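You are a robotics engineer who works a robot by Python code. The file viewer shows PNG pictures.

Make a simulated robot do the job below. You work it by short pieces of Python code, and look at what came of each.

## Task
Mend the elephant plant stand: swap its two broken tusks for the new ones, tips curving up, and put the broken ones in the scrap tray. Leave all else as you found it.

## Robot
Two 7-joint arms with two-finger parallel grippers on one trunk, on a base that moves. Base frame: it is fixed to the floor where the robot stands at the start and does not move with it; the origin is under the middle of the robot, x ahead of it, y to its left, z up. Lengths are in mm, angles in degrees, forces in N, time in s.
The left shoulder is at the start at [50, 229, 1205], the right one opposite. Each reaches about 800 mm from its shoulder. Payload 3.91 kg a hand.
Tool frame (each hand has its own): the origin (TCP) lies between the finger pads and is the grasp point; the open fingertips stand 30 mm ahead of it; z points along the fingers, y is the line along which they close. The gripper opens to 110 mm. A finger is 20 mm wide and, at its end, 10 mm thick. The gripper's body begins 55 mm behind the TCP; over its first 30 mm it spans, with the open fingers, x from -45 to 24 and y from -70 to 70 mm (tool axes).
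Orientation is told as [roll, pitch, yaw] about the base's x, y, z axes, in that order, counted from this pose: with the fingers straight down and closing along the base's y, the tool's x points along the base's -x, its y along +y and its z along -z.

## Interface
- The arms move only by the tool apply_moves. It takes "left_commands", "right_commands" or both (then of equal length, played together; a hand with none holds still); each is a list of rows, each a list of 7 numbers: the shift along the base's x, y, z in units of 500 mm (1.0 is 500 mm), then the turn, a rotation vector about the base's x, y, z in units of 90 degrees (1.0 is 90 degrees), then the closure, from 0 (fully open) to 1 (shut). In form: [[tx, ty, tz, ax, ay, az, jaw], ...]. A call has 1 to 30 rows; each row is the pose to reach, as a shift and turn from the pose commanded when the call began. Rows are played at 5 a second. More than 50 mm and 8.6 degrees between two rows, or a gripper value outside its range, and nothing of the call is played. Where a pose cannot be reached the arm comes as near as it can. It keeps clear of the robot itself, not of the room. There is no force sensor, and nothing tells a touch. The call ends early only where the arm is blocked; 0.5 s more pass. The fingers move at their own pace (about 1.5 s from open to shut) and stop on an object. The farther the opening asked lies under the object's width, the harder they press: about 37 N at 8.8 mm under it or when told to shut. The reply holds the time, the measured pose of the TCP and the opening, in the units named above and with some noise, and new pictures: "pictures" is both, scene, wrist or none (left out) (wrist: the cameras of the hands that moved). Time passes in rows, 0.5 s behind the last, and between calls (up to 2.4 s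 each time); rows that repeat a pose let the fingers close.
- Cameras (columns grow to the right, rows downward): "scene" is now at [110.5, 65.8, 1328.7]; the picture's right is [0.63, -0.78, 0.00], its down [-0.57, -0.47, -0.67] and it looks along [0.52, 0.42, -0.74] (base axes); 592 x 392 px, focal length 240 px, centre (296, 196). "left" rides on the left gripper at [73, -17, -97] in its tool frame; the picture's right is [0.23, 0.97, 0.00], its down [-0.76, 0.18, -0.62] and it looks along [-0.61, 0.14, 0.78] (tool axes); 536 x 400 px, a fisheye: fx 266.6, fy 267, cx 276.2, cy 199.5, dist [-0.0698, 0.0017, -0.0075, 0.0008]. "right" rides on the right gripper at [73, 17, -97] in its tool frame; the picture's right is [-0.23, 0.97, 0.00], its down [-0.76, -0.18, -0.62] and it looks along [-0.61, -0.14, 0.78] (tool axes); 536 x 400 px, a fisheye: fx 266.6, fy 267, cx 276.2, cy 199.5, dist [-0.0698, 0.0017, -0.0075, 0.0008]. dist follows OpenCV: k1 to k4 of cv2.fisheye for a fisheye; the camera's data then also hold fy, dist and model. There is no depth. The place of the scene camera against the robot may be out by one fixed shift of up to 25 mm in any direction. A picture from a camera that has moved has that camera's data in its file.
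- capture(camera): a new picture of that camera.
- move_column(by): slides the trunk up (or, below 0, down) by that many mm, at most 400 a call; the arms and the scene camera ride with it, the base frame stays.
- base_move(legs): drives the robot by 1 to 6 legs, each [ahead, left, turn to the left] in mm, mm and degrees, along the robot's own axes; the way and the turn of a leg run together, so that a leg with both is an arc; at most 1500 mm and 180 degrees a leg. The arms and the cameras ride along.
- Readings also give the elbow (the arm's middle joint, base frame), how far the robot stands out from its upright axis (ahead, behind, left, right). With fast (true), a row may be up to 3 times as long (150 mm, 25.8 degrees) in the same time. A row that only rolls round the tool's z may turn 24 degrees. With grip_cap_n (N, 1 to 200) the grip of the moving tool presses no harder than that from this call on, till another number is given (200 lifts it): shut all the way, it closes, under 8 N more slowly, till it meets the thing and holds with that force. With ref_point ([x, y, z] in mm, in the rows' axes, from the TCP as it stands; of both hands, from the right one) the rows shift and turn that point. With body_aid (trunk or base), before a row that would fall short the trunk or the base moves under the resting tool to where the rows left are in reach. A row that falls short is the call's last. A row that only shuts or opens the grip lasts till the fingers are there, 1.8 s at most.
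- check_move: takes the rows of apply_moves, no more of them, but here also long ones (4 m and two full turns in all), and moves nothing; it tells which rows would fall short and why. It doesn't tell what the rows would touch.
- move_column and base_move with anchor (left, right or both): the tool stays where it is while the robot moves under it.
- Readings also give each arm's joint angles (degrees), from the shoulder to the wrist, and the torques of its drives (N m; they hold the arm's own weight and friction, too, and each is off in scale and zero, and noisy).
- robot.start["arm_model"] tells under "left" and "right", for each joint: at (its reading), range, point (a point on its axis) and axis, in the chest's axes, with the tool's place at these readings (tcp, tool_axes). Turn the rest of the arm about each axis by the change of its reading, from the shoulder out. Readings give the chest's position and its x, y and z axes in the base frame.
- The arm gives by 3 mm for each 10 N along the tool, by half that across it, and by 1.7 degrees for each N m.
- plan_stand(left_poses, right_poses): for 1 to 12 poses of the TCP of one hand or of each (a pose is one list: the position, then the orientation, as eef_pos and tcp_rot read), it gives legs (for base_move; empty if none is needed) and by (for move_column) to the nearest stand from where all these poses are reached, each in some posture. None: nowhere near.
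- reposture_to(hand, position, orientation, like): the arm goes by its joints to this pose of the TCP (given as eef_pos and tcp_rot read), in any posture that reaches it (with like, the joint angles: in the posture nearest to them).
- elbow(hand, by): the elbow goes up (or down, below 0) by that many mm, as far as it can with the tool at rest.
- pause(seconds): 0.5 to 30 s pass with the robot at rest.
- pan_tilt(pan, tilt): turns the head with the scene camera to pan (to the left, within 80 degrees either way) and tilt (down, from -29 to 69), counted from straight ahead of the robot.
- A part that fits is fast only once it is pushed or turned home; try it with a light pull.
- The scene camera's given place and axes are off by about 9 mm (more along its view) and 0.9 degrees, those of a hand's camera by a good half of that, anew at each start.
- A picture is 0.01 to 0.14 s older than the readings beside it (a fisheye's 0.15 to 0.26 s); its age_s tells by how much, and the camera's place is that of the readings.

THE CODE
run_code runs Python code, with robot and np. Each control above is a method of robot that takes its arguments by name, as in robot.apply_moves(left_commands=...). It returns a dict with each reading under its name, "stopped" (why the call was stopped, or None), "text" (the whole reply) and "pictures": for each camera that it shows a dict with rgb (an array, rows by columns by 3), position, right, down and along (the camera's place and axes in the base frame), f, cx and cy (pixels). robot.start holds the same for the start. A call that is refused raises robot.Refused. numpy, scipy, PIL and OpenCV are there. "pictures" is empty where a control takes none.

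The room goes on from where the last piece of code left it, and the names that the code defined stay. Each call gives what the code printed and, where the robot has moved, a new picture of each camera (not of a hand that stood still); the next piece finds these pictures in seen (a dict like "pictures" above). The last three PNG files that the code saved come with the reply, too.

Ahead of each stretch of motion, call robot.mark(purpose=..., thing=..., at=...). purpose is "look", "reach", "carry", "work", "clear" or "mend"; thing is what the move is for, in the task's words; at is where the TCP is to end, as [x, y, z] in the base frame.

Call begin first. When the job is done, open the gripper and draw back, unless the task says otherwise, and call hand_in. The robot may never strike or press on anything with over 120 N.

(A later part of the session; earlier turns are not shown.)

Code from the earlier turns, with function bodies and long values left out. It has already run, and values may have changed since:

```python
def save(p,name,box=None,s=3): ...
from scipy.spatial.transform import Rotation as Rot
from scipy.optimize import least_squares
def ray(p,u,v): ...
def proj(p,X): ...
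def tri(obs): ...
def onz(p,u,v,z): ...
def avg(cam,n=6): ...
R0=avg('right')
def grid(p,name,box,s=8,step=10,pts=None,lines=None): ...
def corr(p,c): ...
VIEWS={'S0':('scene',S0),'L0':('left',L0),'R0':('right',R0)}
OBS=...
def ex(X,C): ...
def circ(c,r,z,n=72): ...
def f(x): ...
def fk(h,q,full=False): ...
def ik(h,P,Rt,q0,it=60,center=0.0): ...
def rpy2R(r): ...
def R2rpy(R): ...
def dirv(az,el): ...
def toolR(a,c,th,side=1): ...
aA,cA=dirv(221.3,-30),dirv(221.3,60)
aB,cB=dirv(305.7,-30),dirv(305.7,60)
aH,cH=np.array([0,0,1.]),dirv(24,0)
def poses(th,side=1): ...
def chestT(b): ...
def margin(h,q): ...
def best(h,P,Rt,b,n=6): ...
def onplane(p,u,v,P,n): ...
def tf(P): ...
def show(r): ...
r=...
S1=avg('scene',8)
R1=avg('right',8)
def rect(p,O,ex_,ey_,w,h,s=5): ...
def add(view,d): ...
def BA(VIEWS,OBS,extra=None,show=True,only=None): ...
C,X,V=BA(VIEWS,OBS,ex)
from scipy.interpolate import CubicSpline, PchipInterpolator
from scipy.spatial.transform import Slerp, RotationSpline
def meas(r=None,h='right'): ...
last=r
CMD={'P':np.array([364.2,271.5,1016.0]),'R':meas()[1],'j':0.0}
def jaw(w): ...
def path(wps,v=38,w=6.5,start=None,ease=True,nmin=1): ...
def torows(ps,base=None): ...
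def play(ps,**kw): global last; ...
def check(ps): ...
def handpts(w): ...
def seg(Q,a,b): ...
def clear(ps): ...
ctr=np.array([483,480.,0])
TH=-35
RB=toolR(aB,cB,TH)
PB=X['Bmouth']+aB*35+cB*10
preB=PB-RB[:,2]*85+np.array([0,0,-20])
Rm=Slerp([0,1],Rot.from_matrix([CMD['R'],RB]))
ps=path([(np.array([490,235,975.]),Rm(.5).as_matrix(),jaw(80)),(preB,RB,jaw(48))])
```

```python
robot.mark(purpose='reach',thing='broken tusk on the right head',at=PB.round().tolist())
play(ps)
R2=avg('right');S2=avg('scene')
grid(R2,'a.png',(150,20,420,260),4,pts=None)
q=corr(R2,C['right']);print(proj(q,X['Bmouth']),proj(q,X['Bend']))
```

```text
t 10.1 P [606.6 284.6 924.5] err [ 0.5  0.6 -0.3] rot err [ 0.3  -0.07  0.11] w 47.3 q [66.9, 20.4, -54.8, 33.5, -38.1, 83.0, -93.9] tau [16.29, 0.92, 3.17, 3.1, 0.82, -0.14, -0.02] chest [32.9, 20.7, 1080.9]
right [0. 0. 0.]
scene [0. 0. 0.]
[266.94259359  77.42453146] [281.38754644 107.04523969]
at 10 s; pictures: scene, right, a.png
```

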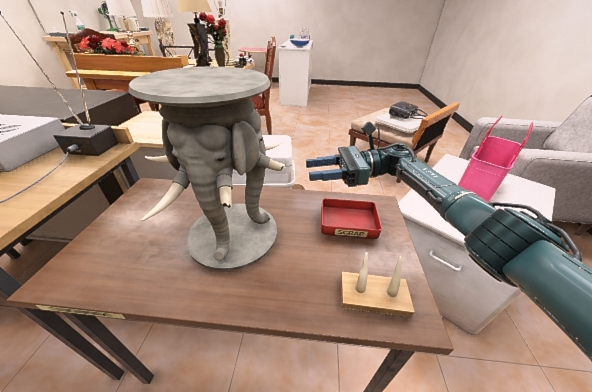

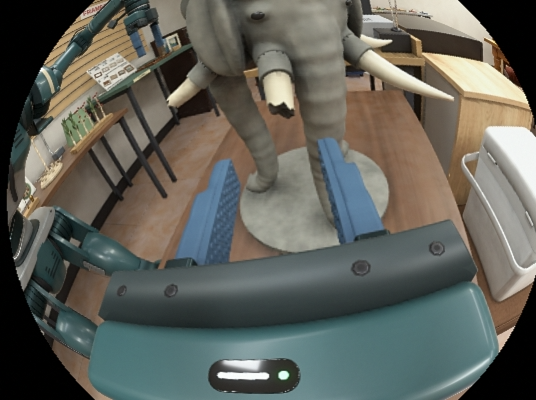

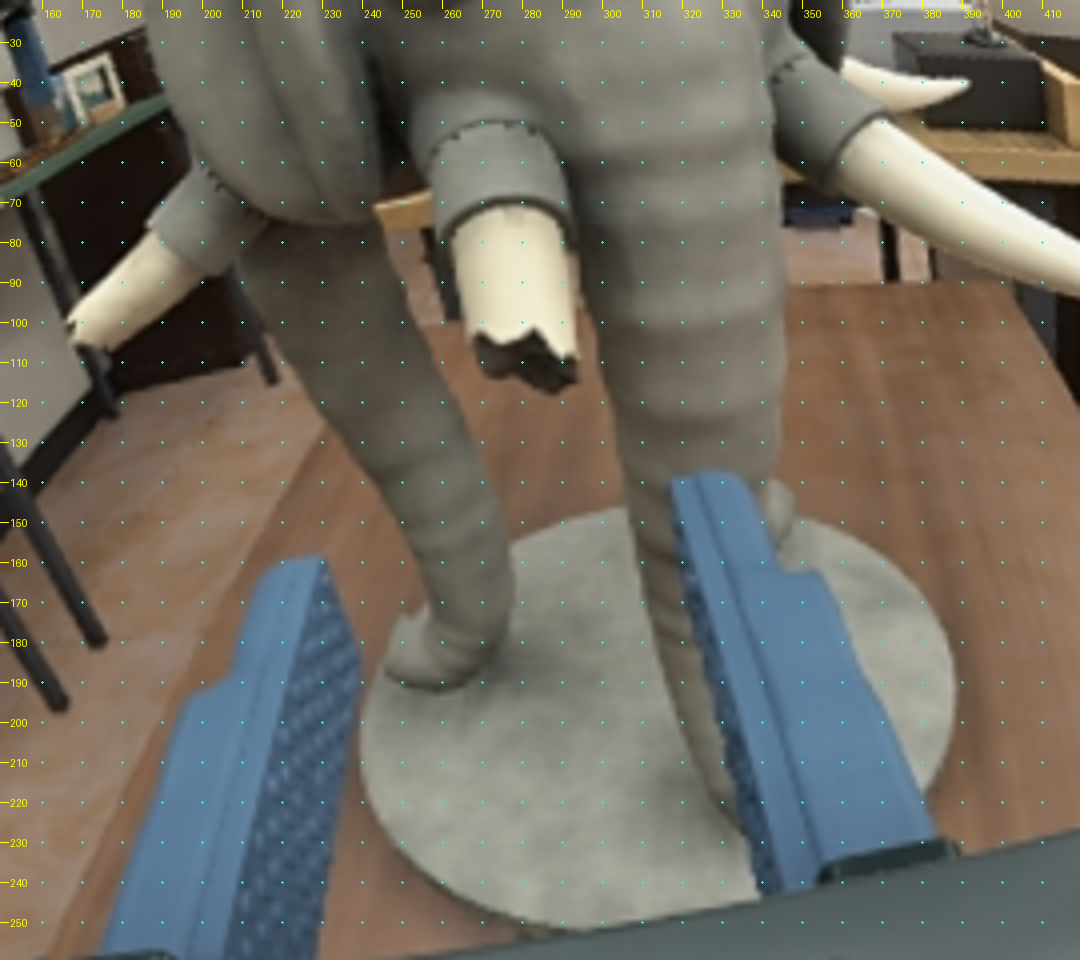

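```python
grid(R2,'a.png',(240,35,310,125),12,step=5)
grid(R2,'b.png',(335,20,465,110),9,step=5)
grid(R2,'c.png',(155,50,225,120),12,step=5)
def toolcam(c):
    p=dict(R0);p['position']=np.array([73,17,-97.]);
    P,Rt=np.array(robot.start['right_eef_pos']),rpy2R(robot.start['right_tcp_rot'])
    for k in('right','down','along'):p[k]=Rt.T@R0[k]
    return corr(p,c)
for c in (np.zeros(6),C['right']):
    tc=toolcam(c)
    print([proj(tc,q).round(1).tolist() for q in([10,55,30],[-10,55,30],[10,-55,30],[-10,-55,30],[10,23.8,30],[10,-23.8,30],[-10,-23.8,30])])
P,Rt=meas();print(Rt.T@(R2['position']-P),Rt.T@R2['right'],Rt.T@R2['along'],toolcam(np.zeros(6))['right'],toolcam(np.zeros(6))['along'])
```

```text
[[371.6, 129.5], [373.2, 160.5], [181.6, 168.5], [194.3, 194.8], [316.1, 138.5], [230.3, 156.3], [241.0, 185.0]]
[[366.9, 129.3], [368.9, 159.3], [183.1, 168.5], [195.6, 193.8], [313.0, 138.5], [230.2, 156.3], [240.8, 184.0]]
[ 74.25853611  15.31904935 -97.38550478] [-0.22764254  0.97375896 -0.00315622] [-0.60923382 -0.14003995  0.78047405] [-0.22766627  0.9737387   0.00100381] [-0.6056636  -0.14241504  0.78287263]
at 10 s; pictures: a.png, b.png, c.png
```

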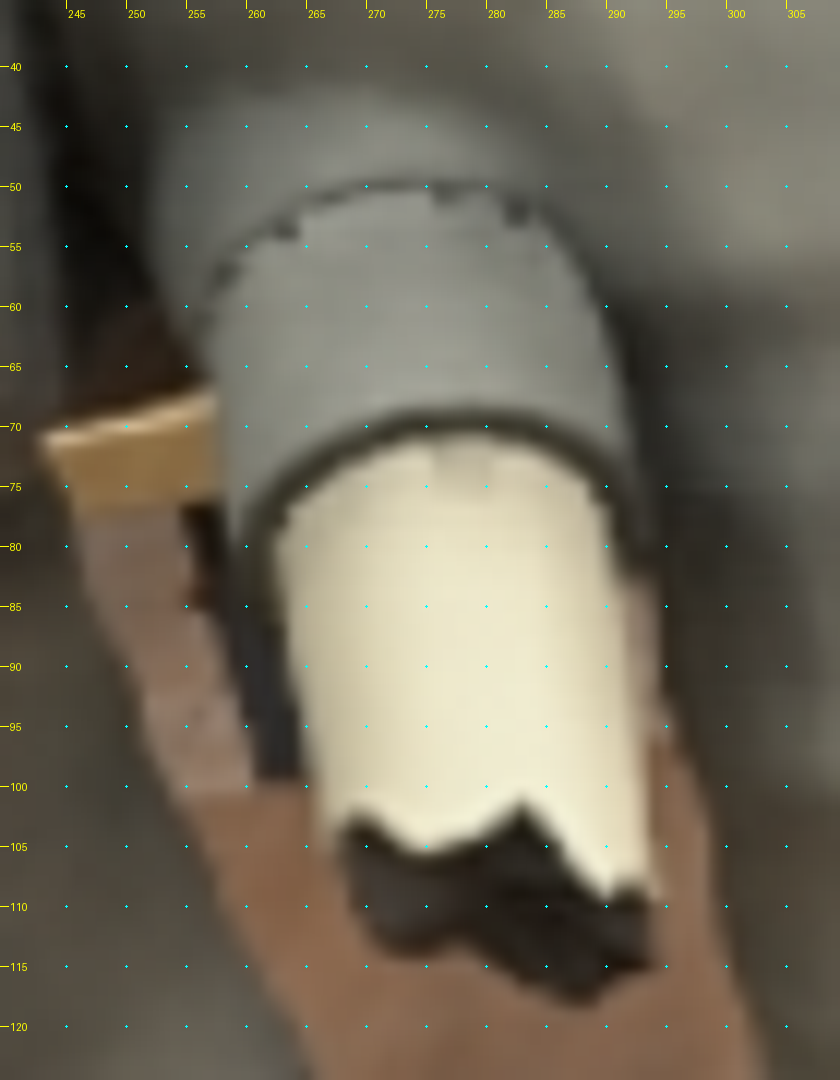

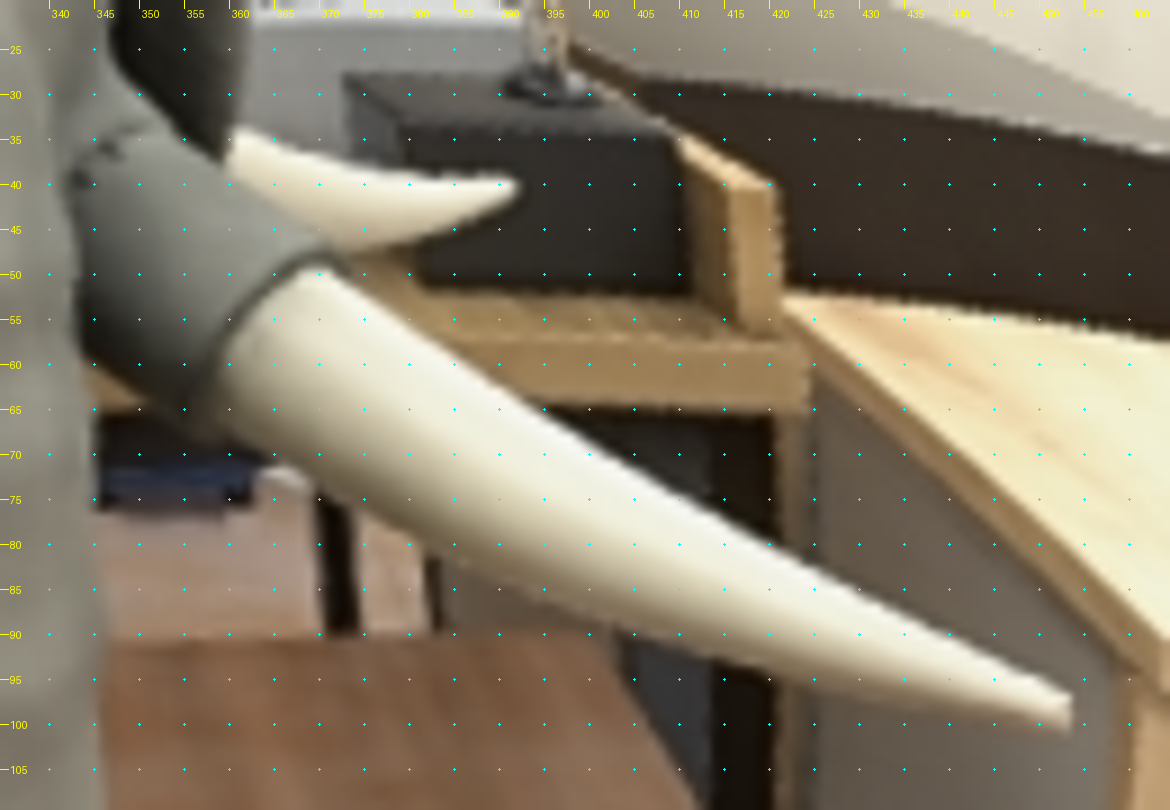

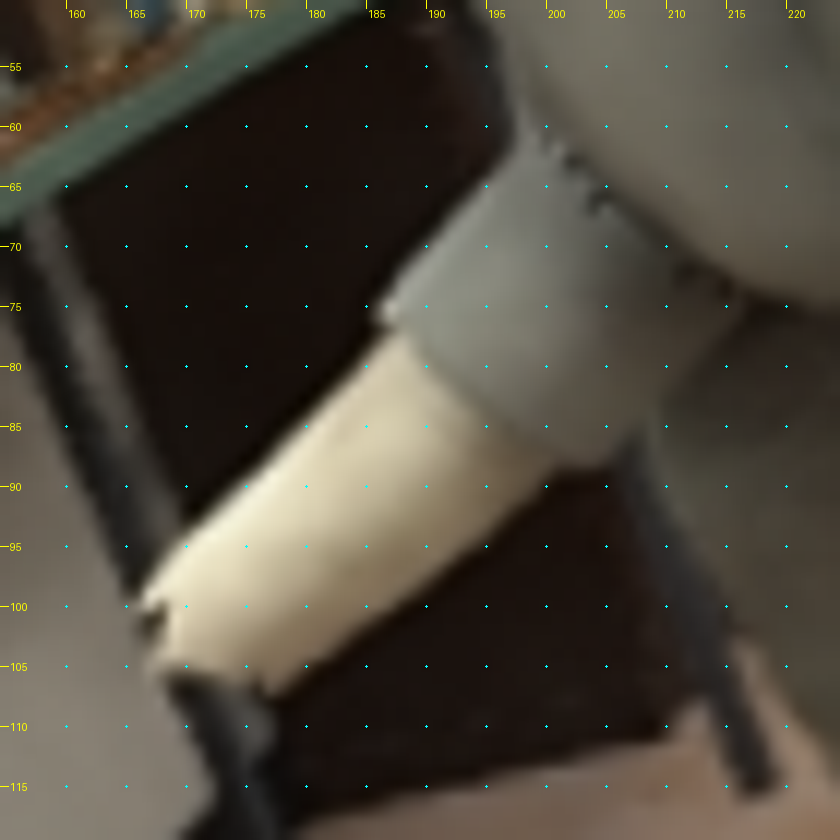

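```python
from scipy.ndimage import map_coordinates, gaussian_filter1d
VIEWS.update({'S2':('scene',S2),'R2':('right',R2)})
add('R2',dict(Bmouth=(276.3,81.5),Bend=(281,110),G2tip=(453.3,98.7),Amouth=(194.7,82.5),Aend=(171.5,103),G4tip=(391.7,40.3)))
add('S2',dict(c1=(342.3,302.3),c2=(413.8,311.5),c3=(405.3,278.5),c4=(341.2,271.2),Gtip=(141.3,220),G3tip=(144.7,157)))
add('S0',dict(G3tip=(203.5,130)))
def ex(X,C):
    tc=toolcam(C['right']);r=[]
    for q,uv in [([9,55,30],(371,130.5)),([-9,55,30],(372,159)),([9,-55,30],(182,170.5)),([-9,-55,30],(193.5,193)),([9,23.8,30],(317,139.5)),([9,-23.8,30],(229.5,158.5)),([-9,-23.8,30],(239.5,185))]:
        r+=list((proj(tc,q)-uv)/1.0)
    return r+[(X[a][2]-X['c1'][2])/.5 for a in('c2','c3','c4','T1base','T2base')]+[(X['tabNR'][2]-X['tabFR'][2])/.5,(X['Amouth'][2]-X['Bmouth'][2])/1,(X['Amouth'][2]-X['Gmouth'][2])/1,(X['Gtip'][2]-X['G2tip'][2])/1]
C,X,V=BA(VIEWS,OBS,ex)
```

```text
scene [ 3.99  8.66 -6.62  0.4   0.16 -1.12] [2.65 2.4  1.73 0.24 0.25 0.18]
left [ 2.61  1.73 11.03  0.03  0.34 -0.05] [1.71 1.79 2.74 0.23 0.25 0.21]
right [ 0.26 -0.81 -0.11 -0.3  -0.03  0.45] [0.53 0.54 0.74 0.18 0.17 0.14]
c1 [440.7 129.7 716.9] [1.4 1.1 2.5] {'S0': [0.1, -0.2], 'R0': [-0.0, -0.1], 'L0': [-0.1, 0.5], 'S1': [-0.3, 0.1], 'R1': [-0.3, -0.1], 'S2': [-0.2, 0.2]}
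c2 [500.2  -9.6 716.9] [1.8 1.4 2.6] {'S0': [-0.0, -0.1], 'R0': [0.5, -0.1], 'L0': [-0.0, -0.2], 'S1': [0.1, 0.2], 'R1': [-0.1, 0.4], 'S2': [0.2, 0.3]}
c3 [574.9  21.8 716.9] [2.1 1.4 2.6] {'S0': [-0.2, -0.4], 'R0': [-0.2, -0.1], 'L0': [-0.2, -0.2], 'S1': [0.0, -0.1], 'S2': [0.1, -0.1]}
c4 [515.4 161.1 717. ] [1.7 1.2 2.6] {'S0': [-0.2, -0.3], 'R0': [-0.3, 0.0], 'L0': [0.4, -0.7], 'S1': [0.2, -0.3], 'R1': [-0.0, -0.1], 'S2': [0.2, -0.3]}
T1tip [522.2 120.  807.2] [1.8 1.1 2.5] {'S0': [-0.0, -0.1], 'R0': [0.0, 0.3], 'L0': [0.3, -0.4], 'S1': [0.0, -0.4], 'R1': [-0.2, -0.2]}
T2tip [549.5  54.9 806.9] [2.  1.2 2.7] {'S0': [0.2, 0.1], 'R0': [0.1, 0.1], 'L0': [0.3, -0.6], 'S1': [0.1, -0.3], 'R1': [-0.1, 0.0]}
T1base [493.6 107.2 717. ] [1.7 1.2 2.6] {'S0': [-0.2, 0.7], 'R0': [0.1, 0.0], 'L0': [-0.0, 0.4], 'S1': [-0.2, 0.2], 'R1': [-0.1, 0.2]}
T2base [520.8  42.3 717. ] [1.8 1.3 2.6] {'S0': [-0.3, 0.7], 'R0': [-0.1, 0.2], 'L0': [0.0, 0.5], 'S1': [-0.4, 0.3], 'R1': [-0.1, 0.2]}
tabNR [477.1 -93.3 690.4] [2.3 2.  4.1] {'S0': [-0.1, -1.4], 'R0': [-0.4, 0.2], 'L0': [-0.4, 0.5], 'S1': [0.0, 0.5], 'R1': [0.6, -0.6]}
tabFR [932.8 116.8 690.4] [5.9 2.3 4.1] {'S0': [-0.0, 0.0], 'R0': [-0.2, -0.1], 'S1': [-0.1, -0.2]}
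trayFR [800.9 167.5 732. ] [4.4 1.9 4.2] {'S0': [-0.0, 0.1], 'R0': [0.0, 0.0], 'L0': [-0.0, 0.0]}
Amouth [412.7 397.8 939.4] [1.  1.1 1. ] {'S0': [0.1, 1.0], 'L0': [0.8, 0.7], 'R0': [-0.0, -0.0], 'R1': [-0.1, -0.1], 'R2': [-0.5, -0.1]}
Aend [387.1 373.6 925.6] [0.9 1.1 1.1] {'S0': [-0.1, 0.5], 'L0': [-0.4, -0.5], 'R0': [0.1, 0.2], 'R1': [-0.1, 0.1], 'R2': [0.4, -0.3]}
Bmouth [541.  384.6 939.6] [1.1 1.5 0.9] {'S0': [-0.8, -0.2], 'R0': [-0.3, 0.4], 'R2': [-0.1, 0.1]}
Bend [559.4 358.8 927.1] [1.  1.3 0.9] {'S0': [0.5, -0.1], 'R0': [0.2, -0.5], 'S1': [0.2, 0.0], 'R2': [0.1, -0.1]}
Gmouth [374.3 484.4 939.1] [1.4 1.7 1.3] {'S0': [-0.5, -0.5], 'L0': [-0.2, 0.0], 'S1': [0.0, 0.1]}
Gtip [282.4 474.8 921.4] [1.2 1.6 1.2] {'S0': [0.4, 0.1], 'L0': [0.1, 0.2], 'S1': [-0.0, -0.2], 'R1': [0.1, -0.4], 'S2': [-0.2, -0.3]}
trunk [388.2 439.1 731.9] [1.5 2.  3. ] {'S0': [0.6, 0.8], 'L0': [-0.2, -0.3], 'R0': [0.3, 0.1], 'S1': [0.3, 0.4], 'R1': [0.7, 0.5]}
G2tip [681.1 438.1 921.6] [1.1 2.7 1.1] {'S0': [0.2, -0.7], 'R0': [0.2, -0.3], 'R2': [-0.1, 0.2]}
G3tip [426.6 685.7 918.8] [ 9.2 18.6 10.8] {'S2': [-0.0, 0.0], 'S0': [0.0, -0.0]}
at 10 s; pictures: none, as the robot has not moved
```

```python
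# ---- model ----
def tube(m,a,c,sh,s):
    Lt,bend,r0,r1,pw=sh[:5];k=np.radians(bend)/Lt;s=np.asarray(s,float)
    Cc=m+np.outer(np.sin(k*s)/k,a)+np.outer((1-np.cos(k*s))/k,c)
    T=np.outer(np.cos(k*s),a)+np.outer(np.sin(k*s),c)
    u=np.clip(s/Lt,1e-4,1);rr=r0+(r1-r0)*u**pw;dr=(r1-r0)*pw*u**(pw-1)/Lt
    return Cc,T,rr,dr
def sil(O,Cc,T,rr,dr,side):
    D=Cc-O;dt=(D*T).sum(1);Dp=D-dt[:,None]*T;dp=np.linalg.norm(Dp,axis=1);e1=Dp/dp[:,None];e2=np.cross(T,e1)
    co=np.clip((dr*dt-rr)/dp,-1,1);n=co[:,None]*e1+side*np.sqrt(1-co**2)[:,None]*e2
    return Cc+rr[:,None]*n,Cc+(rr[:,None]+.5)*n,Cc+rr[:,None]*n+.5*(T+dr[:,None]*n)
def ring(m,a,c,rad,phi):
    b=np.cross(a,c);ph=np.radians(np.asarray(phi,float))
    n=np.outer(np.cos(ph),c)+np.outer(np.sin(ph),b);t=-np.outer(np.sin(ph),c)+np.outer(np.cos(ph),b)
    return m+rad*n,m+(rad+.5)*n,m+rad*n+.5*t
def sock(sp,k,sg):
    cx,cy,h,rf,rl,z,splay,pitch=sp[:8];H=h+120*k
    m=np.array([cx,cy,z])+rf*dirv(H,0)+sg*rl*dirv(H+90,0)
    return m,dirv(H+sg*splay,-pitch),dirv(H+sg*splay,90-pitch)
SK={'A':(0,1),'G':(0,-1),'B':(1,-1),'G2':(1,1),'G4':(2,-1),'G3':(2,1)}
def f(x):
    r=[]
    for n,k in(('Amouth','A'),('Bmouth','B'),('Gmouth','G')): r+=list(sock(x,*SK[k])[0]-X[n])
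    for n,k in(('Gtip','G'),('G2tip','G2')):
        m,a,c=sock(x,*SK[k]);r+=list(m+90.1*a+31.3*c-X[n])
    return r
s=least_squares(f,[483,480,203.5,101,47,940,18,30]);SP=s.x;print(SP.round(2),s.fun.round(1))
SH=np.array([97.2,38.3,11.3,2.2,1.3]);COL=np.array([14.3,22.])
def outline(p,m,a,c,sh,smax=None,collar=True):
    Ls=[]
    for sd in(1,-1):
        Ls.append(sil(p['position'],*tube(m,a,c,sh,np.linspace(0,smax or sh[0],20)),sd)[0])
        if collar:
            ss=np.array([-COL[1],0]);Ls.append(sil(p['position'],m+np.outer(ss,a),np.array([a,a]),np.full(2,COL[0]),np.zeros(2),sd)[0])
    Ls.append(ring(m,a,c,sh[2],np.linspace(0,360,37))[0])
    if collar: Ls+=[ring(m,a,c,COL[0],np.linspace(0,360,37))[0],ring(m-a*COL[1],a,c,COL[0],np.linspace(-90,90,19))[0]]
    return Ls
def allout(p,ks=('A','G','B','G2')):
    Ls=[]
    for k in ks: Ls+=outline(p,*sock(SP,*SK[k]),SH,{'A':38,'B':34}.get(k))
    return Ls
grid(V['R2'],'a.png',(155,25,465,125),5,step=0,lines=allout(V['R2']))
grid(V['L0'],'b.png',(175,55,305,190),7,step=0,lines=allout(V['L0'],('A','G')))
grid(V['S2'],'c.png',(130,140,300,230),8,step=0,lines=allout(V['S2']))
```

```text
[484.7  482.24 204.66  99.75  46.88 939.61  19.54  30.32] [ 0.9  0.2  0.2 -2.1  1.7 -0.   0.2 -1.2  0.5 -1.1  0.1 -0.3  2.2 -0.8
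 -0.4]
at 10 s; pictures: a.png, b.png, c.png
```

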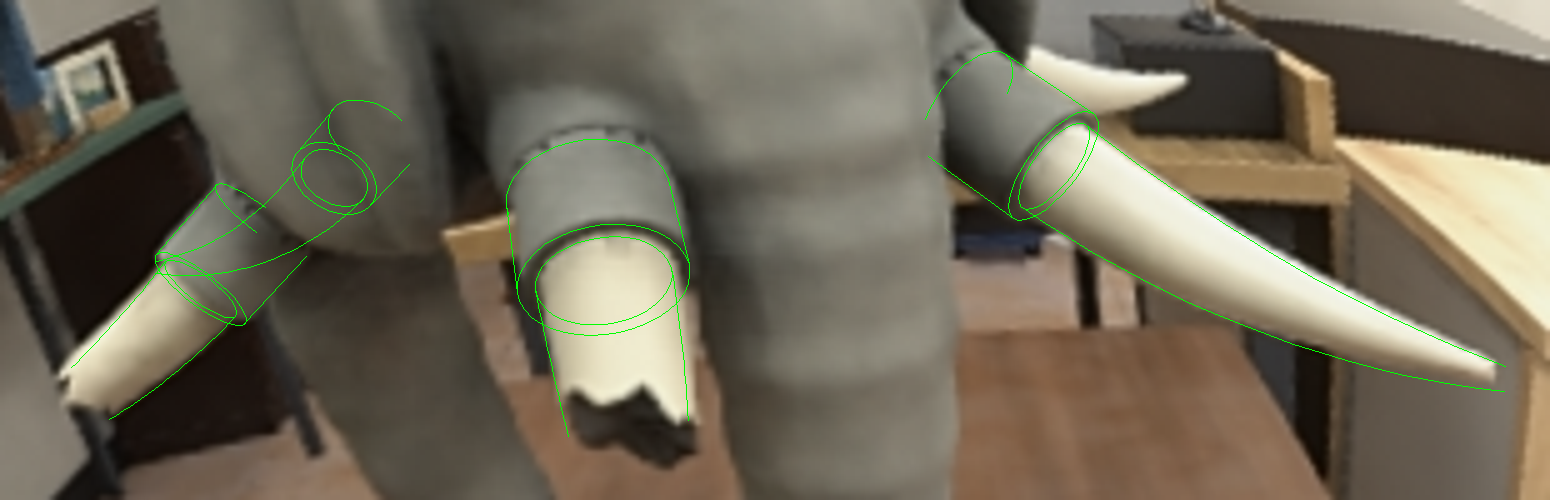

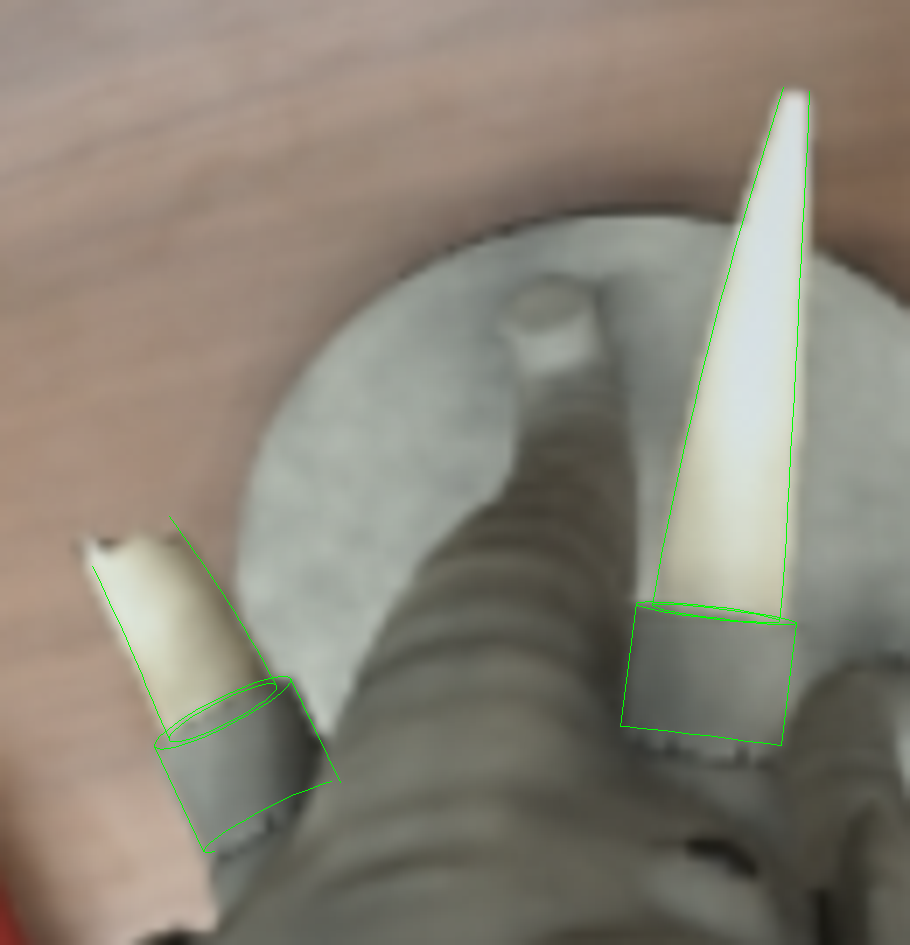

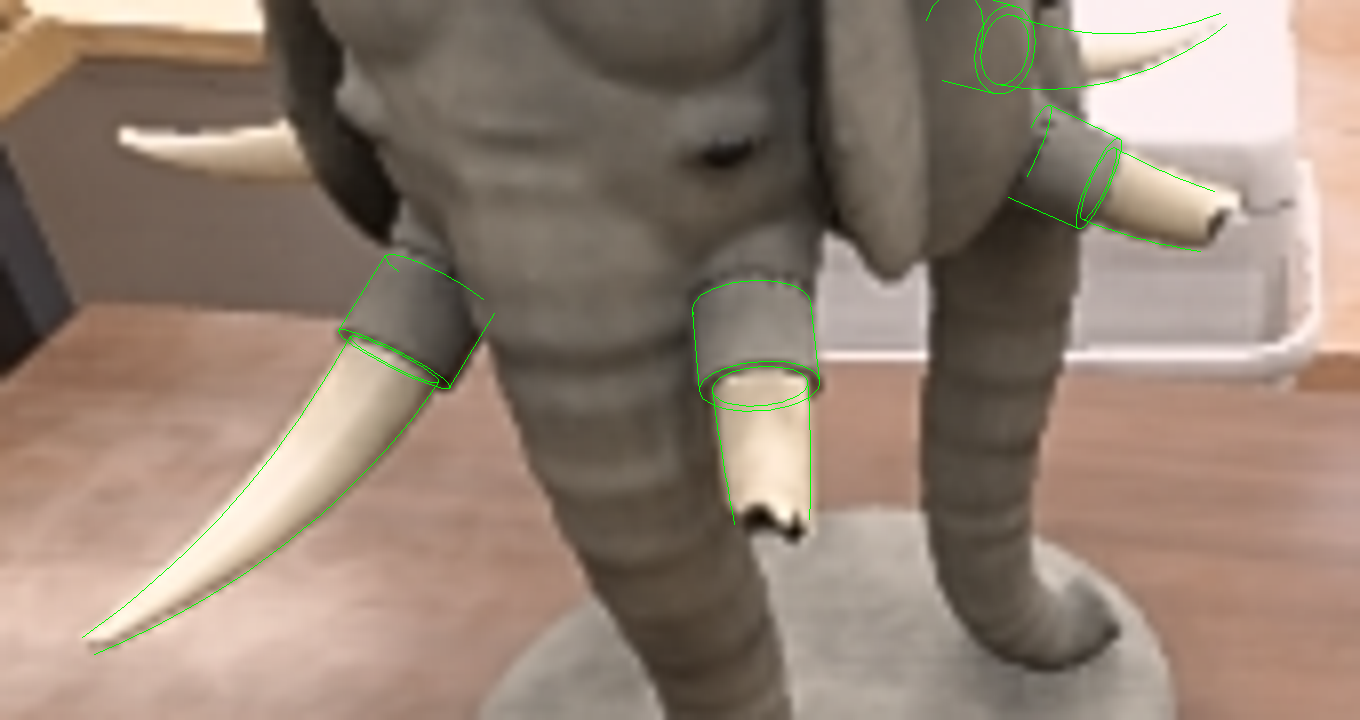

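```python
def edge_find(p,P3,rng_=2.0,sign=0):
    Pp,Pn,Pt=[proj(p,x) for x in P3]
    t=Pt-Pp;t/=np.linalg.norm(t,axis=1)[:,None];n=np.stack([t[:,1],-t[:,0]],1)
    n*=np.sign(((Pn-Pp)*n).sum(1))[:,None]
    ds=np.arange(-rng_-1.5,rng_+1.51,.1);img=p['rgb'].astype(float);prof=0
    for o in(-.7,0,.7):
        G=Pp[:,None,:]+ds[None,:,None]*n[:,None,:]+o*t[:,None,:]
        prof=prof+np.stack([map_coordinates(img[...,ch],[G[...,1],G[...,0]],order=1,mode='nearest') for ch in range(3)],-1)/3
    g=gaussian_filter1d(prof,5,axis=1,order=1)*10
    mag=np.linalg.norm(g,axis=2) if sign==0 else np.maximum(sign*g.sum(2)/1.73,0)
    mag[:,np.abs(ds)>rng_]=0
    i=(mag*np.exp(-.5*(ds/(rng_*1.2))**2)).argmax(1);st=mag[np.arange(len(i)),i]
    ok=(st>7)&(np.abs(ds[i])<rng_-.05)
    return Pp+ds[i][:,None]*n,n,ok*np.clip(st/25,.3,1)
def feat3(p,kind,fr,sh,col,arg):
    m,a,c=fr
    if kind=='sil': return sil(p['position'],*tube(m,a,c,sh,arg[1]),arg[0])
    if kind=='csil':
        ss=np.asarray(arg[1],float);return sil(p['position'],m+np.outer(ss,a),np.tile(a,(len(ss),1)),np.full(len(ss),col[0]),0*ss,arg[0])
    if kind=='rim': return ring(m,a,c,col[0],arg)
    if kind=='root': return ring(m,a,c,sh[2],arg)
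    if kind=='back': return ring(m-a*col[1],a,c,col[0],arg)
ls=lambda a,b,n:np.linspace(a,b,n)
def both(v,k,a,b,n,kind='sil'): return [(v,k,kind,(1,ls(a,b,n))),(v,k,kind,(-1,ls(a,b,n)))]
FE=both('R2','G2',6,93,24)+both('R2','B',5,26,8)+both('R2','A',4,33,10)+both('L0','G',4,92,20)+both('L0','A',4,32,8)+both('R1','G',35,92,14)+both('R1','A',4,32,10)+both('R0','A',4,32,8)+both('R0','B',4,24,5)
FE+=both('S2','G',6,90,12)+both('S2','A',6,30,4)+both('S2','B',5,26,4)+both('S0','G',6,90,10)+both('S0','A',6,30,4)+both('S0','B',5,26,4)
for k in('T1','T2'):
    FE+=both('R1',k,8,90,12)+both('R0',k,8,90,10)+both('S2',k,8,90,10)+both('L0',k,8,90,8)
FE+=[('R2','B','root',ls(-75,75,13)),('R2','B','rim',ls(-70,70,11)),('R2','G2','root',ls(-20,100,8)),('R2','A','root',ls(-120,-20,8)),('L0','G','rim',ls(-50,50,6)),('L0','A','rim',ls(-30,60,6)),('R1','A','root',ls(-70,60,8)),('R0','A','root',ls(-10,90,5)),('R0','B','root',ls(-90,10,5))]
FE+=both('R2','A',-18,-3,5,'csil')+both('R2','B',-14,-2,4,'csil')+both('R2','G2',-12,-2,4,'csil')
HP=np.array([*X['T1base'][:2],24,*X['T2base'][:2],24,717.])
def hold(hp,i): return np.array([hp[3*i],hp[3*i+1],hp[6]]),aH,dirv(hp[3*i+2],0)
def fitall(iters=(2.5,1.8,1.5),verbose=True):
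    global SP,SH,COL,HP,C,V,DV,X
    cams=['scene','left','right'];vs=list(VIEWS)
    names=[n for n in OBS if len(OBS[n])>1 and n[0] in 'ct']
    sig={'scene':[14,14,16,.6,.6,.6],'left':[3,3,6,.35,.35,.35],'right':[3,3,4,.35,.35,.35]}
    n1=22;n2=n1+18;n3=n2+6*len(vs)
    x=np.concatenate([SP,SH,COL,HP]+[C[c] for c in cams]+[DV.get(v,np.zeros(6)) for v in vs]+[X[n] for n in names])
    def un(x):
        Cc={c:x[n1+6*i:n1+6*i+6] for i,c in enumerate(cams)};D={v:x[n2+6*i:n2+6*i+6] for i,v in enumerate(vs)}
        Vv={k:corr(p,Cc[c]+D[k]) for k,(c,p) in VIEWS.items()}
        fr={k:sock(x[:8],*SK[k]) for k in SK};fr['T1']=hold(x[15:22],0);fr['T2']=hold(x[15:22],1)
        return Cc,D,Vv,fr,{n:x[n3+3*i:n3+3*i+3] for i,n in enumerate(names)}
    for rg in iters:
        Cc,D,Vv,fr,Xx=un(x)
        E=[edge_find(Vv[v],feat3(Vv[v],kind,fr[k],x[8:13],x[13:15],arg),rg) for v,k,kind,arg in FE]
        def f(x):
            Cc,D,Vv,fr,Xx=un(x);r=[]
            for (v,k,kind,arg),(e,n,w) in zip(FE,E):
                r.append(((proj(Vv[v],feat3(Vv[v],kind,fr[k],x[8:13],x[13:15],arg)[0])-e)*n).sum(1)*w/.5)
            r+=[Cc[c]/np.array(sig[c]) for c in cams]+[D[v]/np.array([.6,.6,.6,.15,.15,.15]) for v in vs]
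            for n in names:
                for v,uv in OBS[n].items(): r.append((proj(Vv[v],Xx[n])-uv)/.6)
            for k in('G','G2','G3','G4','T1','T2'):
                tip=tube(*fr[k],x[8:13],[x[8]])[0][0]
                for v,uv in OBS.get(k+'tip',{}).items(): r.append((proj(Vv[v],tip)-uv)/.7)
            for k in('T1','T2'):
                for v,uv in OBS[k+'base'].items(): r.append((proj(Vv[v],fr[k][0])-uv)/1.)
            r.append([(Xx[a][2]-x[21])/.5 for a in('c1','c2','c3','c4')]+[(x[14]-24.5)/1])
            tc=toolcam(Cc['right'])
            for q,uv in [([9,55,30],(371,130.5)),([-9,55,30],(372,159)),([9,-55,30],(182,170.5)),([-9,-55,30],(193.5,193)),([9,23.8,30],(317,139.5)),([9,-23.8,30],(229.5,158.5)),([-9,-23.8,30],(239.5,185))]: r.append((proj(tc,q)-uv)/1.0)
            return np.concatenate(r)
        s=least_squares(f,x,loss='soft_l1',f_scale=1.2,max_nfev=8,x_scale='jac');x=s.x
    sd=np.sqrt(np.diag(np.linalg.pinv(s.jac.T@s.jac)))
    SP,SH,COL,HP=x[:8],x[8:13],x[13:15],x[15:22];C,DV,V,fr,Xx=un(x);X.update(Xx)
    print('SP',SP.round(2),sd[:8].round(2));print('SH',SH.round(2),COL.round(2));print('HP',HP.round(1),sd[15:22].round(1));print({k:v.round(2).tolist() for k,v in C.items()})
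    if verbose: print({k:v.round(2).tolist() for k,v in DV.items()})
    for k in 'AB': print(k,[q.round(3) for q in fr[k]])
    print('rms',np.sqrt(np.mean(s.fun**2)))
DV={}
import time;t0=time.time();fitall();print(time.time()-t0)
grid(V['R2'],'a.png',(155,25,465,125),5,step=0,lines=allout(V['R2'],('A','B','G2')))
grid(V['R1'],'b.png',(95,85,195,175),9,step=0,lines=sum([outline(V['R1'],*hold(HP,i),SH,collar=False) for i in(0,1)],[]))
```

```text
SP [483.64 482.5  204.88 100.59  46.45 939.6   19.43  28.57] [0.76 1.13 0.15 0.34 0.25 0.8  0.21 0.31]
SH [94.9  37.17 11.36  1.57  1.55] [14.59 24.5 ]
HP [493.3 108.5  23.  521.1  43.8  24.8 722.4] [1.1 0.9 1.1 1.3 0.9 1.2 2. ]
{'scene': [0.81, 8.31, -5.76, 0.44, 0.4, -1.43], 'left': [5.3, -1.97, 15.4, -0.13, -0.19, -0.34], 'right': [0.59, -0.55, -0.84, -0.27, -0.08, 0.2]}
{'S0': [0.12, 0.15, 1.18, 0.02, -0.04, -0.08], 'L0': [0.12, -0.07, 0.07, -0.02, -0.03, -0.05], 'R0': [0.29, 0.21, -0.04, -0.1, 0.11, 0.13], 'S1': [-0.0, -0.06, -0.25, -0.01, 0.04, 0.02], 'R1': [-0.06, -0.03, -0.33, -0.01, -0.06, 0.02], 'S2': [-0.11, -0.08, -0.46, 0.01, 0.02, 0.01], 'R2': [0.03, 0.36, -0.04, -0.02, -0.02, -0.11]}
A [array([411.936, 398.031, 939.6  ]), array([-0.628, -0.614, -0.478]), array([-0.342, -0.334,  0.878])]
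B [array([539.198, 386.64 , 939.6  ]), array([ 0.509, -0.715, -0.478]), array([ 0.277, -0.39 ,  0.878])]
rms 0.6935020065955259
20.56136679649353
at 10 s; pictures: a.png, b.png
```

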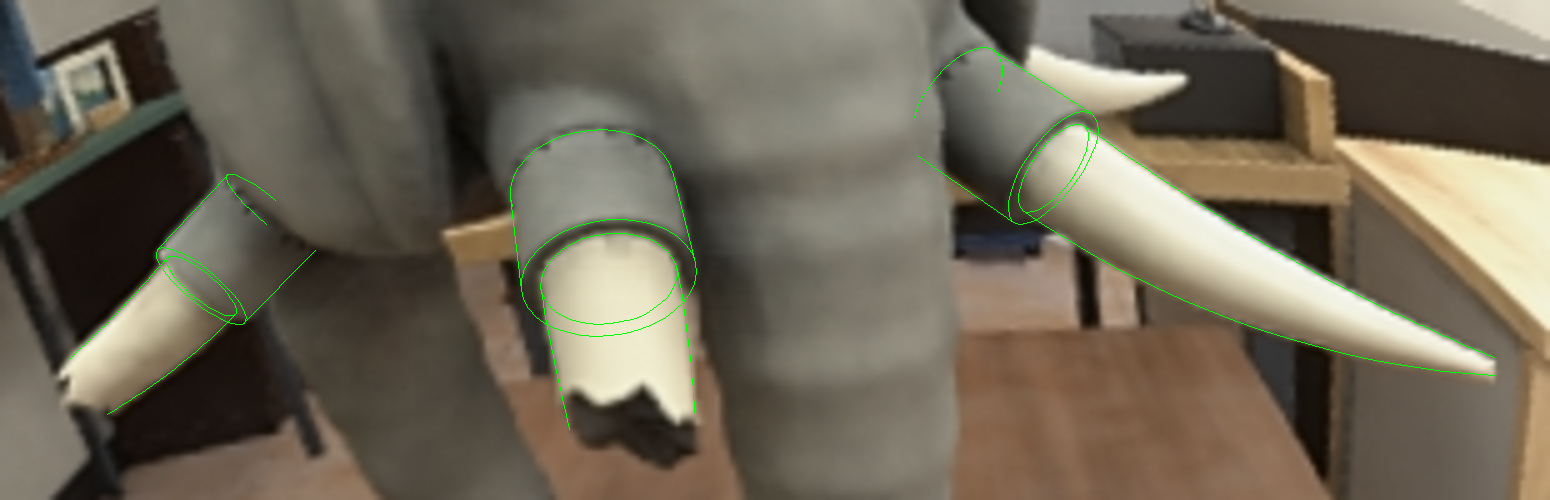

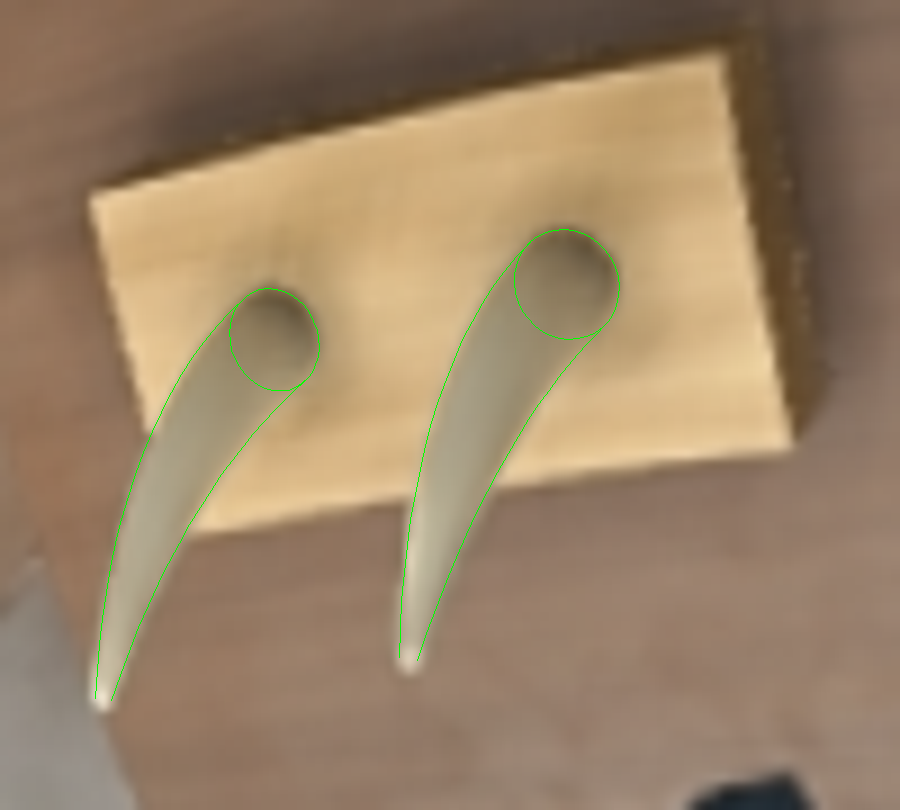

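```python
mB,aB,cB=sock(SP,*SK['B']);mA,aA,cA=sock(SP,*SK['A'])
X['Amouth'],X['Bmouth']=mA,mB
RB=toolR(aB,cB,TH);PB=mB+aB*36+cB*11.5
robot.mark(purpose='reach',thing='broken tusk on the right head',at=PB.round().tolist())
ps=path([(PB-RB[:,2]*40+[0,0,-3],RB,jaw(42)),(PB,RB,jaw(38))],v=22)
play(ps)
R3=avg('right');S3=avg('scene')
q=corr(R3,C['right'])
grid(q,'a.png',(200,50,360,230),6,step=0,lines=allout(q,('B',)))
grid(S3,'b.png',(230,120,360,200),8,step=0)
```

```text
t 12.1 P [561.  357.  932.3] err [ 0.3  0.6 -0.2] rot err [ 0.04 -0.01  0.05] w 38.1 q [68.0, 13.3, -56.5, 36.0, -40.8, 73.8, -90.3] tau [17.32, -0.41, 3.29, 2.47, 0.86, -0.16, 0.0] chest [32.8, 20.9, 1080.9]
right [0. 0. 0.]
scene [0. 0. 0.]
at 12 s; pictures: scene, right, a.png, b.png
```

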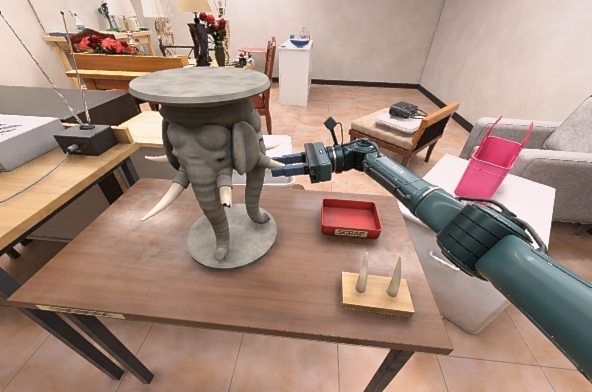

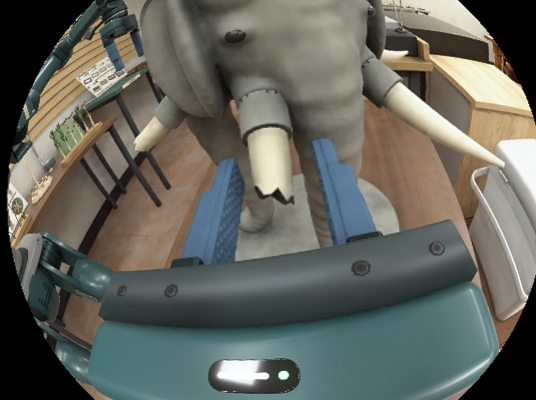

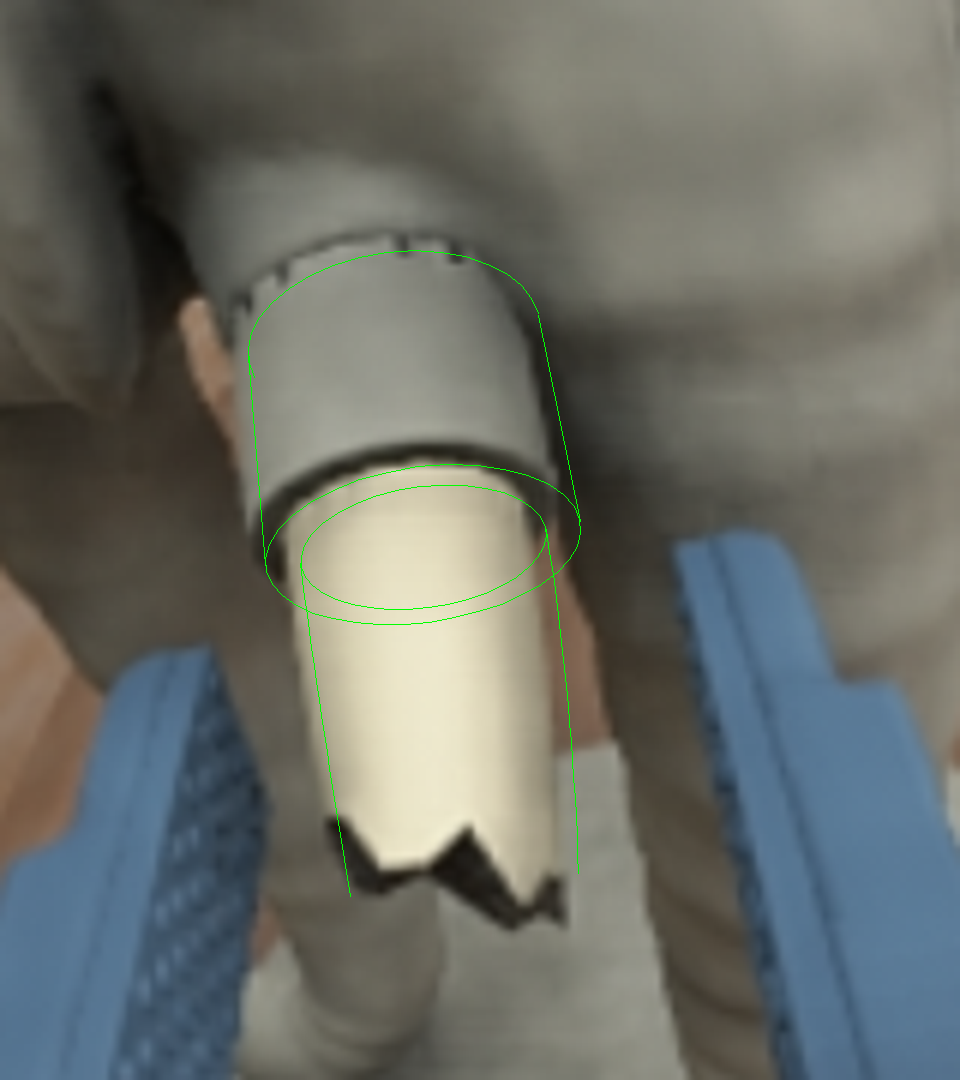

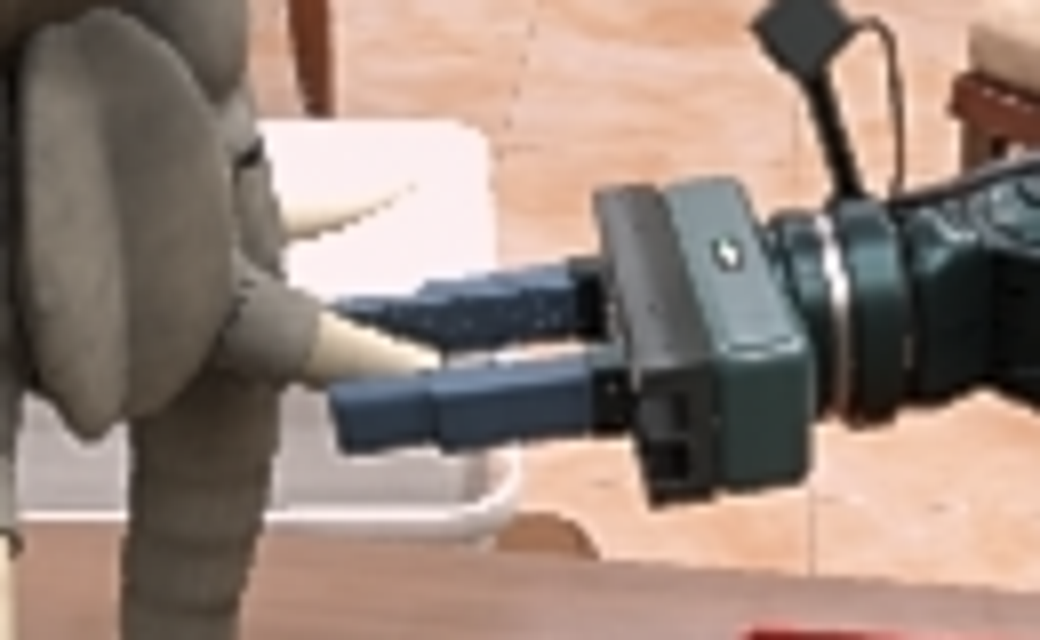

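```python
def tcam(img):
    tc=toolcam(C['right']);tc['rgb']=img['rgb'];return tc
def movefr(fr,x):
    m,a,c=fr;Rr=Rot.from_rotvec(np.radians(x[3:6])).as_matrix();return m+x[:3],Rr@a,Rr@c
def fit_local(p,fr,feats,sig=(3,3,3,1,1,1),iters=(5,3,2,1.5),extra=None):
    x=np.zeros(6)
    for rg in iters:
        E=[edge_find(p,feat3(p,k,movefr(fr,x),SH,COL,arg),rg,sg) for k,arg,sg in feats]
        def f(x):
            F=movefr(fr,x)
            r=[((proj(p,feat3(p,k,F,SH,COL,arg)[0])-e)*n).sum(1)*w/.6 for (k,arg,sg),(e,n,w) in zip(feats,E)]+[x/np.array(sig)]
            if extra: r.append(np.array(extra(F)))
            return np.concatenate(r)
        s=least_squares(f,x,loss='soft_l1',f_scale=1.2);x=s.x
    sd=np.sqrt(np.diag(np.linalg.inv(s.jac.T@s.jac)))
    print('delta',x.round(2),'sd',sd.round(2),'rms',np.sqrt(np.mean(s.fun**2)).round(2))
    return movefr(fr,x)
def totool(fr,P=None,R=None):
    P=CMD['P'] if P is None else P;R=CMD['R'] if R is None else R
    return R.T@(fr[0]-P),R.T@fr[1],R.T@fr[2]
def toworld(fr,P=None,R=None):
    P=CMD['P'] if P is None else P;R=CMD['R'] if R is None else R
    return R@fr[0]+P,R@fr[1],R@fr[2]
fS=[('sil',(1,ls(4,26,10)),-1),('sil',(-1,ls(4,26,10)),-1),('root',ls(-75,75,15),-1),('rim',ls(-70,70,13),1),('back',ls(-50,50,7),0)]
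tc=tcam(R3);fr0=totool((mB,aB,cB));print(fr0)
frB=fit_local(tc,fr0,fS);print(frB)
grid(tc,'a.png',(200,50,360,230),6,step=0,lines=outline(tc,*frB,SH,32)+[np.array([[9,s*19,-20],[9,s*19,30],[-9,s*19,30],[-9,s*19,-20.]]) for s in(1,-1)])
print('mouth world (cmd pose)',toworld(frB)[0].round(1))
```

```text
(array([ 1.12285032e+01, -9.20545782e-14,  3.60856026e+01]), array([-5.73576436e-01, -1.17686839e-16, -8.19152044e-01]), array([ 8.19152044e-01, -9.84516963e-17, -5.73576436e-01]))
delta [ 0.56 -2.22  3.17  0.24 -0.46 -0.03] sd [0.27 0.16 0.79 0.65 0.61 0.9 ] rms 0.41
(array([11.79171903, -2.21601646, 39.25880395]), array([-0.56693787,  0.0036751 , -0.82375236]), array([ 0.8237604 ,  0.00191846, -0.56693485]))
mouth world (cmd pose) [535.5 388.  939.8]
at 12 s; pictures: a.png
```

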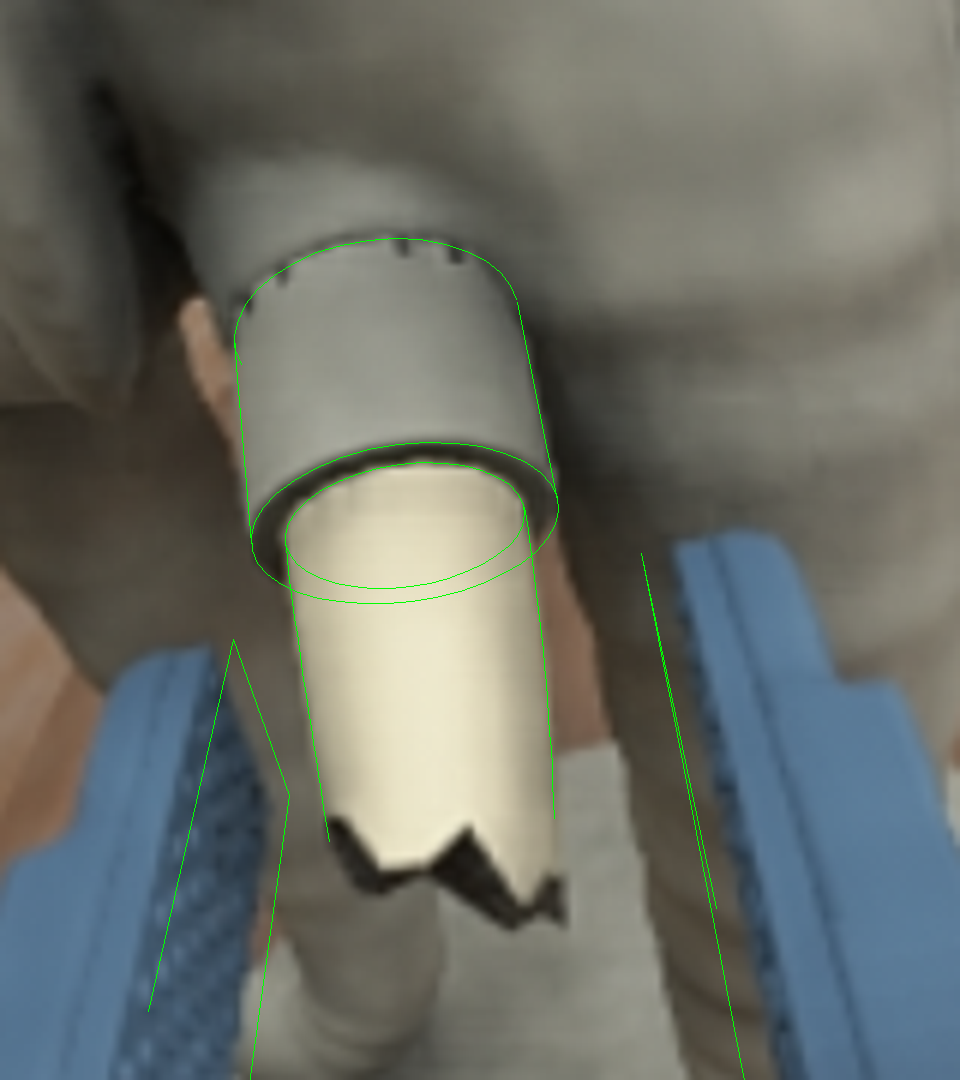

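```python
c_=robot.capture(camera='right');print(c_['text'],c_['taken'],c_['pictures']['right']['age_s'])
R3b=avg('right')
print(np.abs(R3b['rgb'].astype(int)-R3['rgb']).mean(),R3b['position'],R3['position'])
tc=tcam(R3b)
frB=fit_local(tc,fr0,fS);print(frB)
grid(tc,'a.png',(200,50,360,230),6,step=0,lines=outline(tc,*frB,SH,32)+[np.array([[9,s*19,-20],[9,s*19,30],[-9,s*19,30],[-9,s*19,-20.]]) for s in(1,-1)])
```

```text
taken  0.22
right [0. 0. 0.]
1.4324533582089551 [ 625.4  295.5 1015.7] [ 625.4  295.5 1015.7]
delta [ 0.57 -2.21  3.13  0.23 -0.48 -0.03] sd [0.27 0.16 0.79 0.64 0.61 0.9 ] rms 0.41
(array([11.80310638, -2.21297992, 39.22033702]), array([-0.56673751,  0.00363913, -0.82389038]), array([ 0.82389825,  0.00186476, -0.56673469]))
at 12 s; pictures: a.png
```

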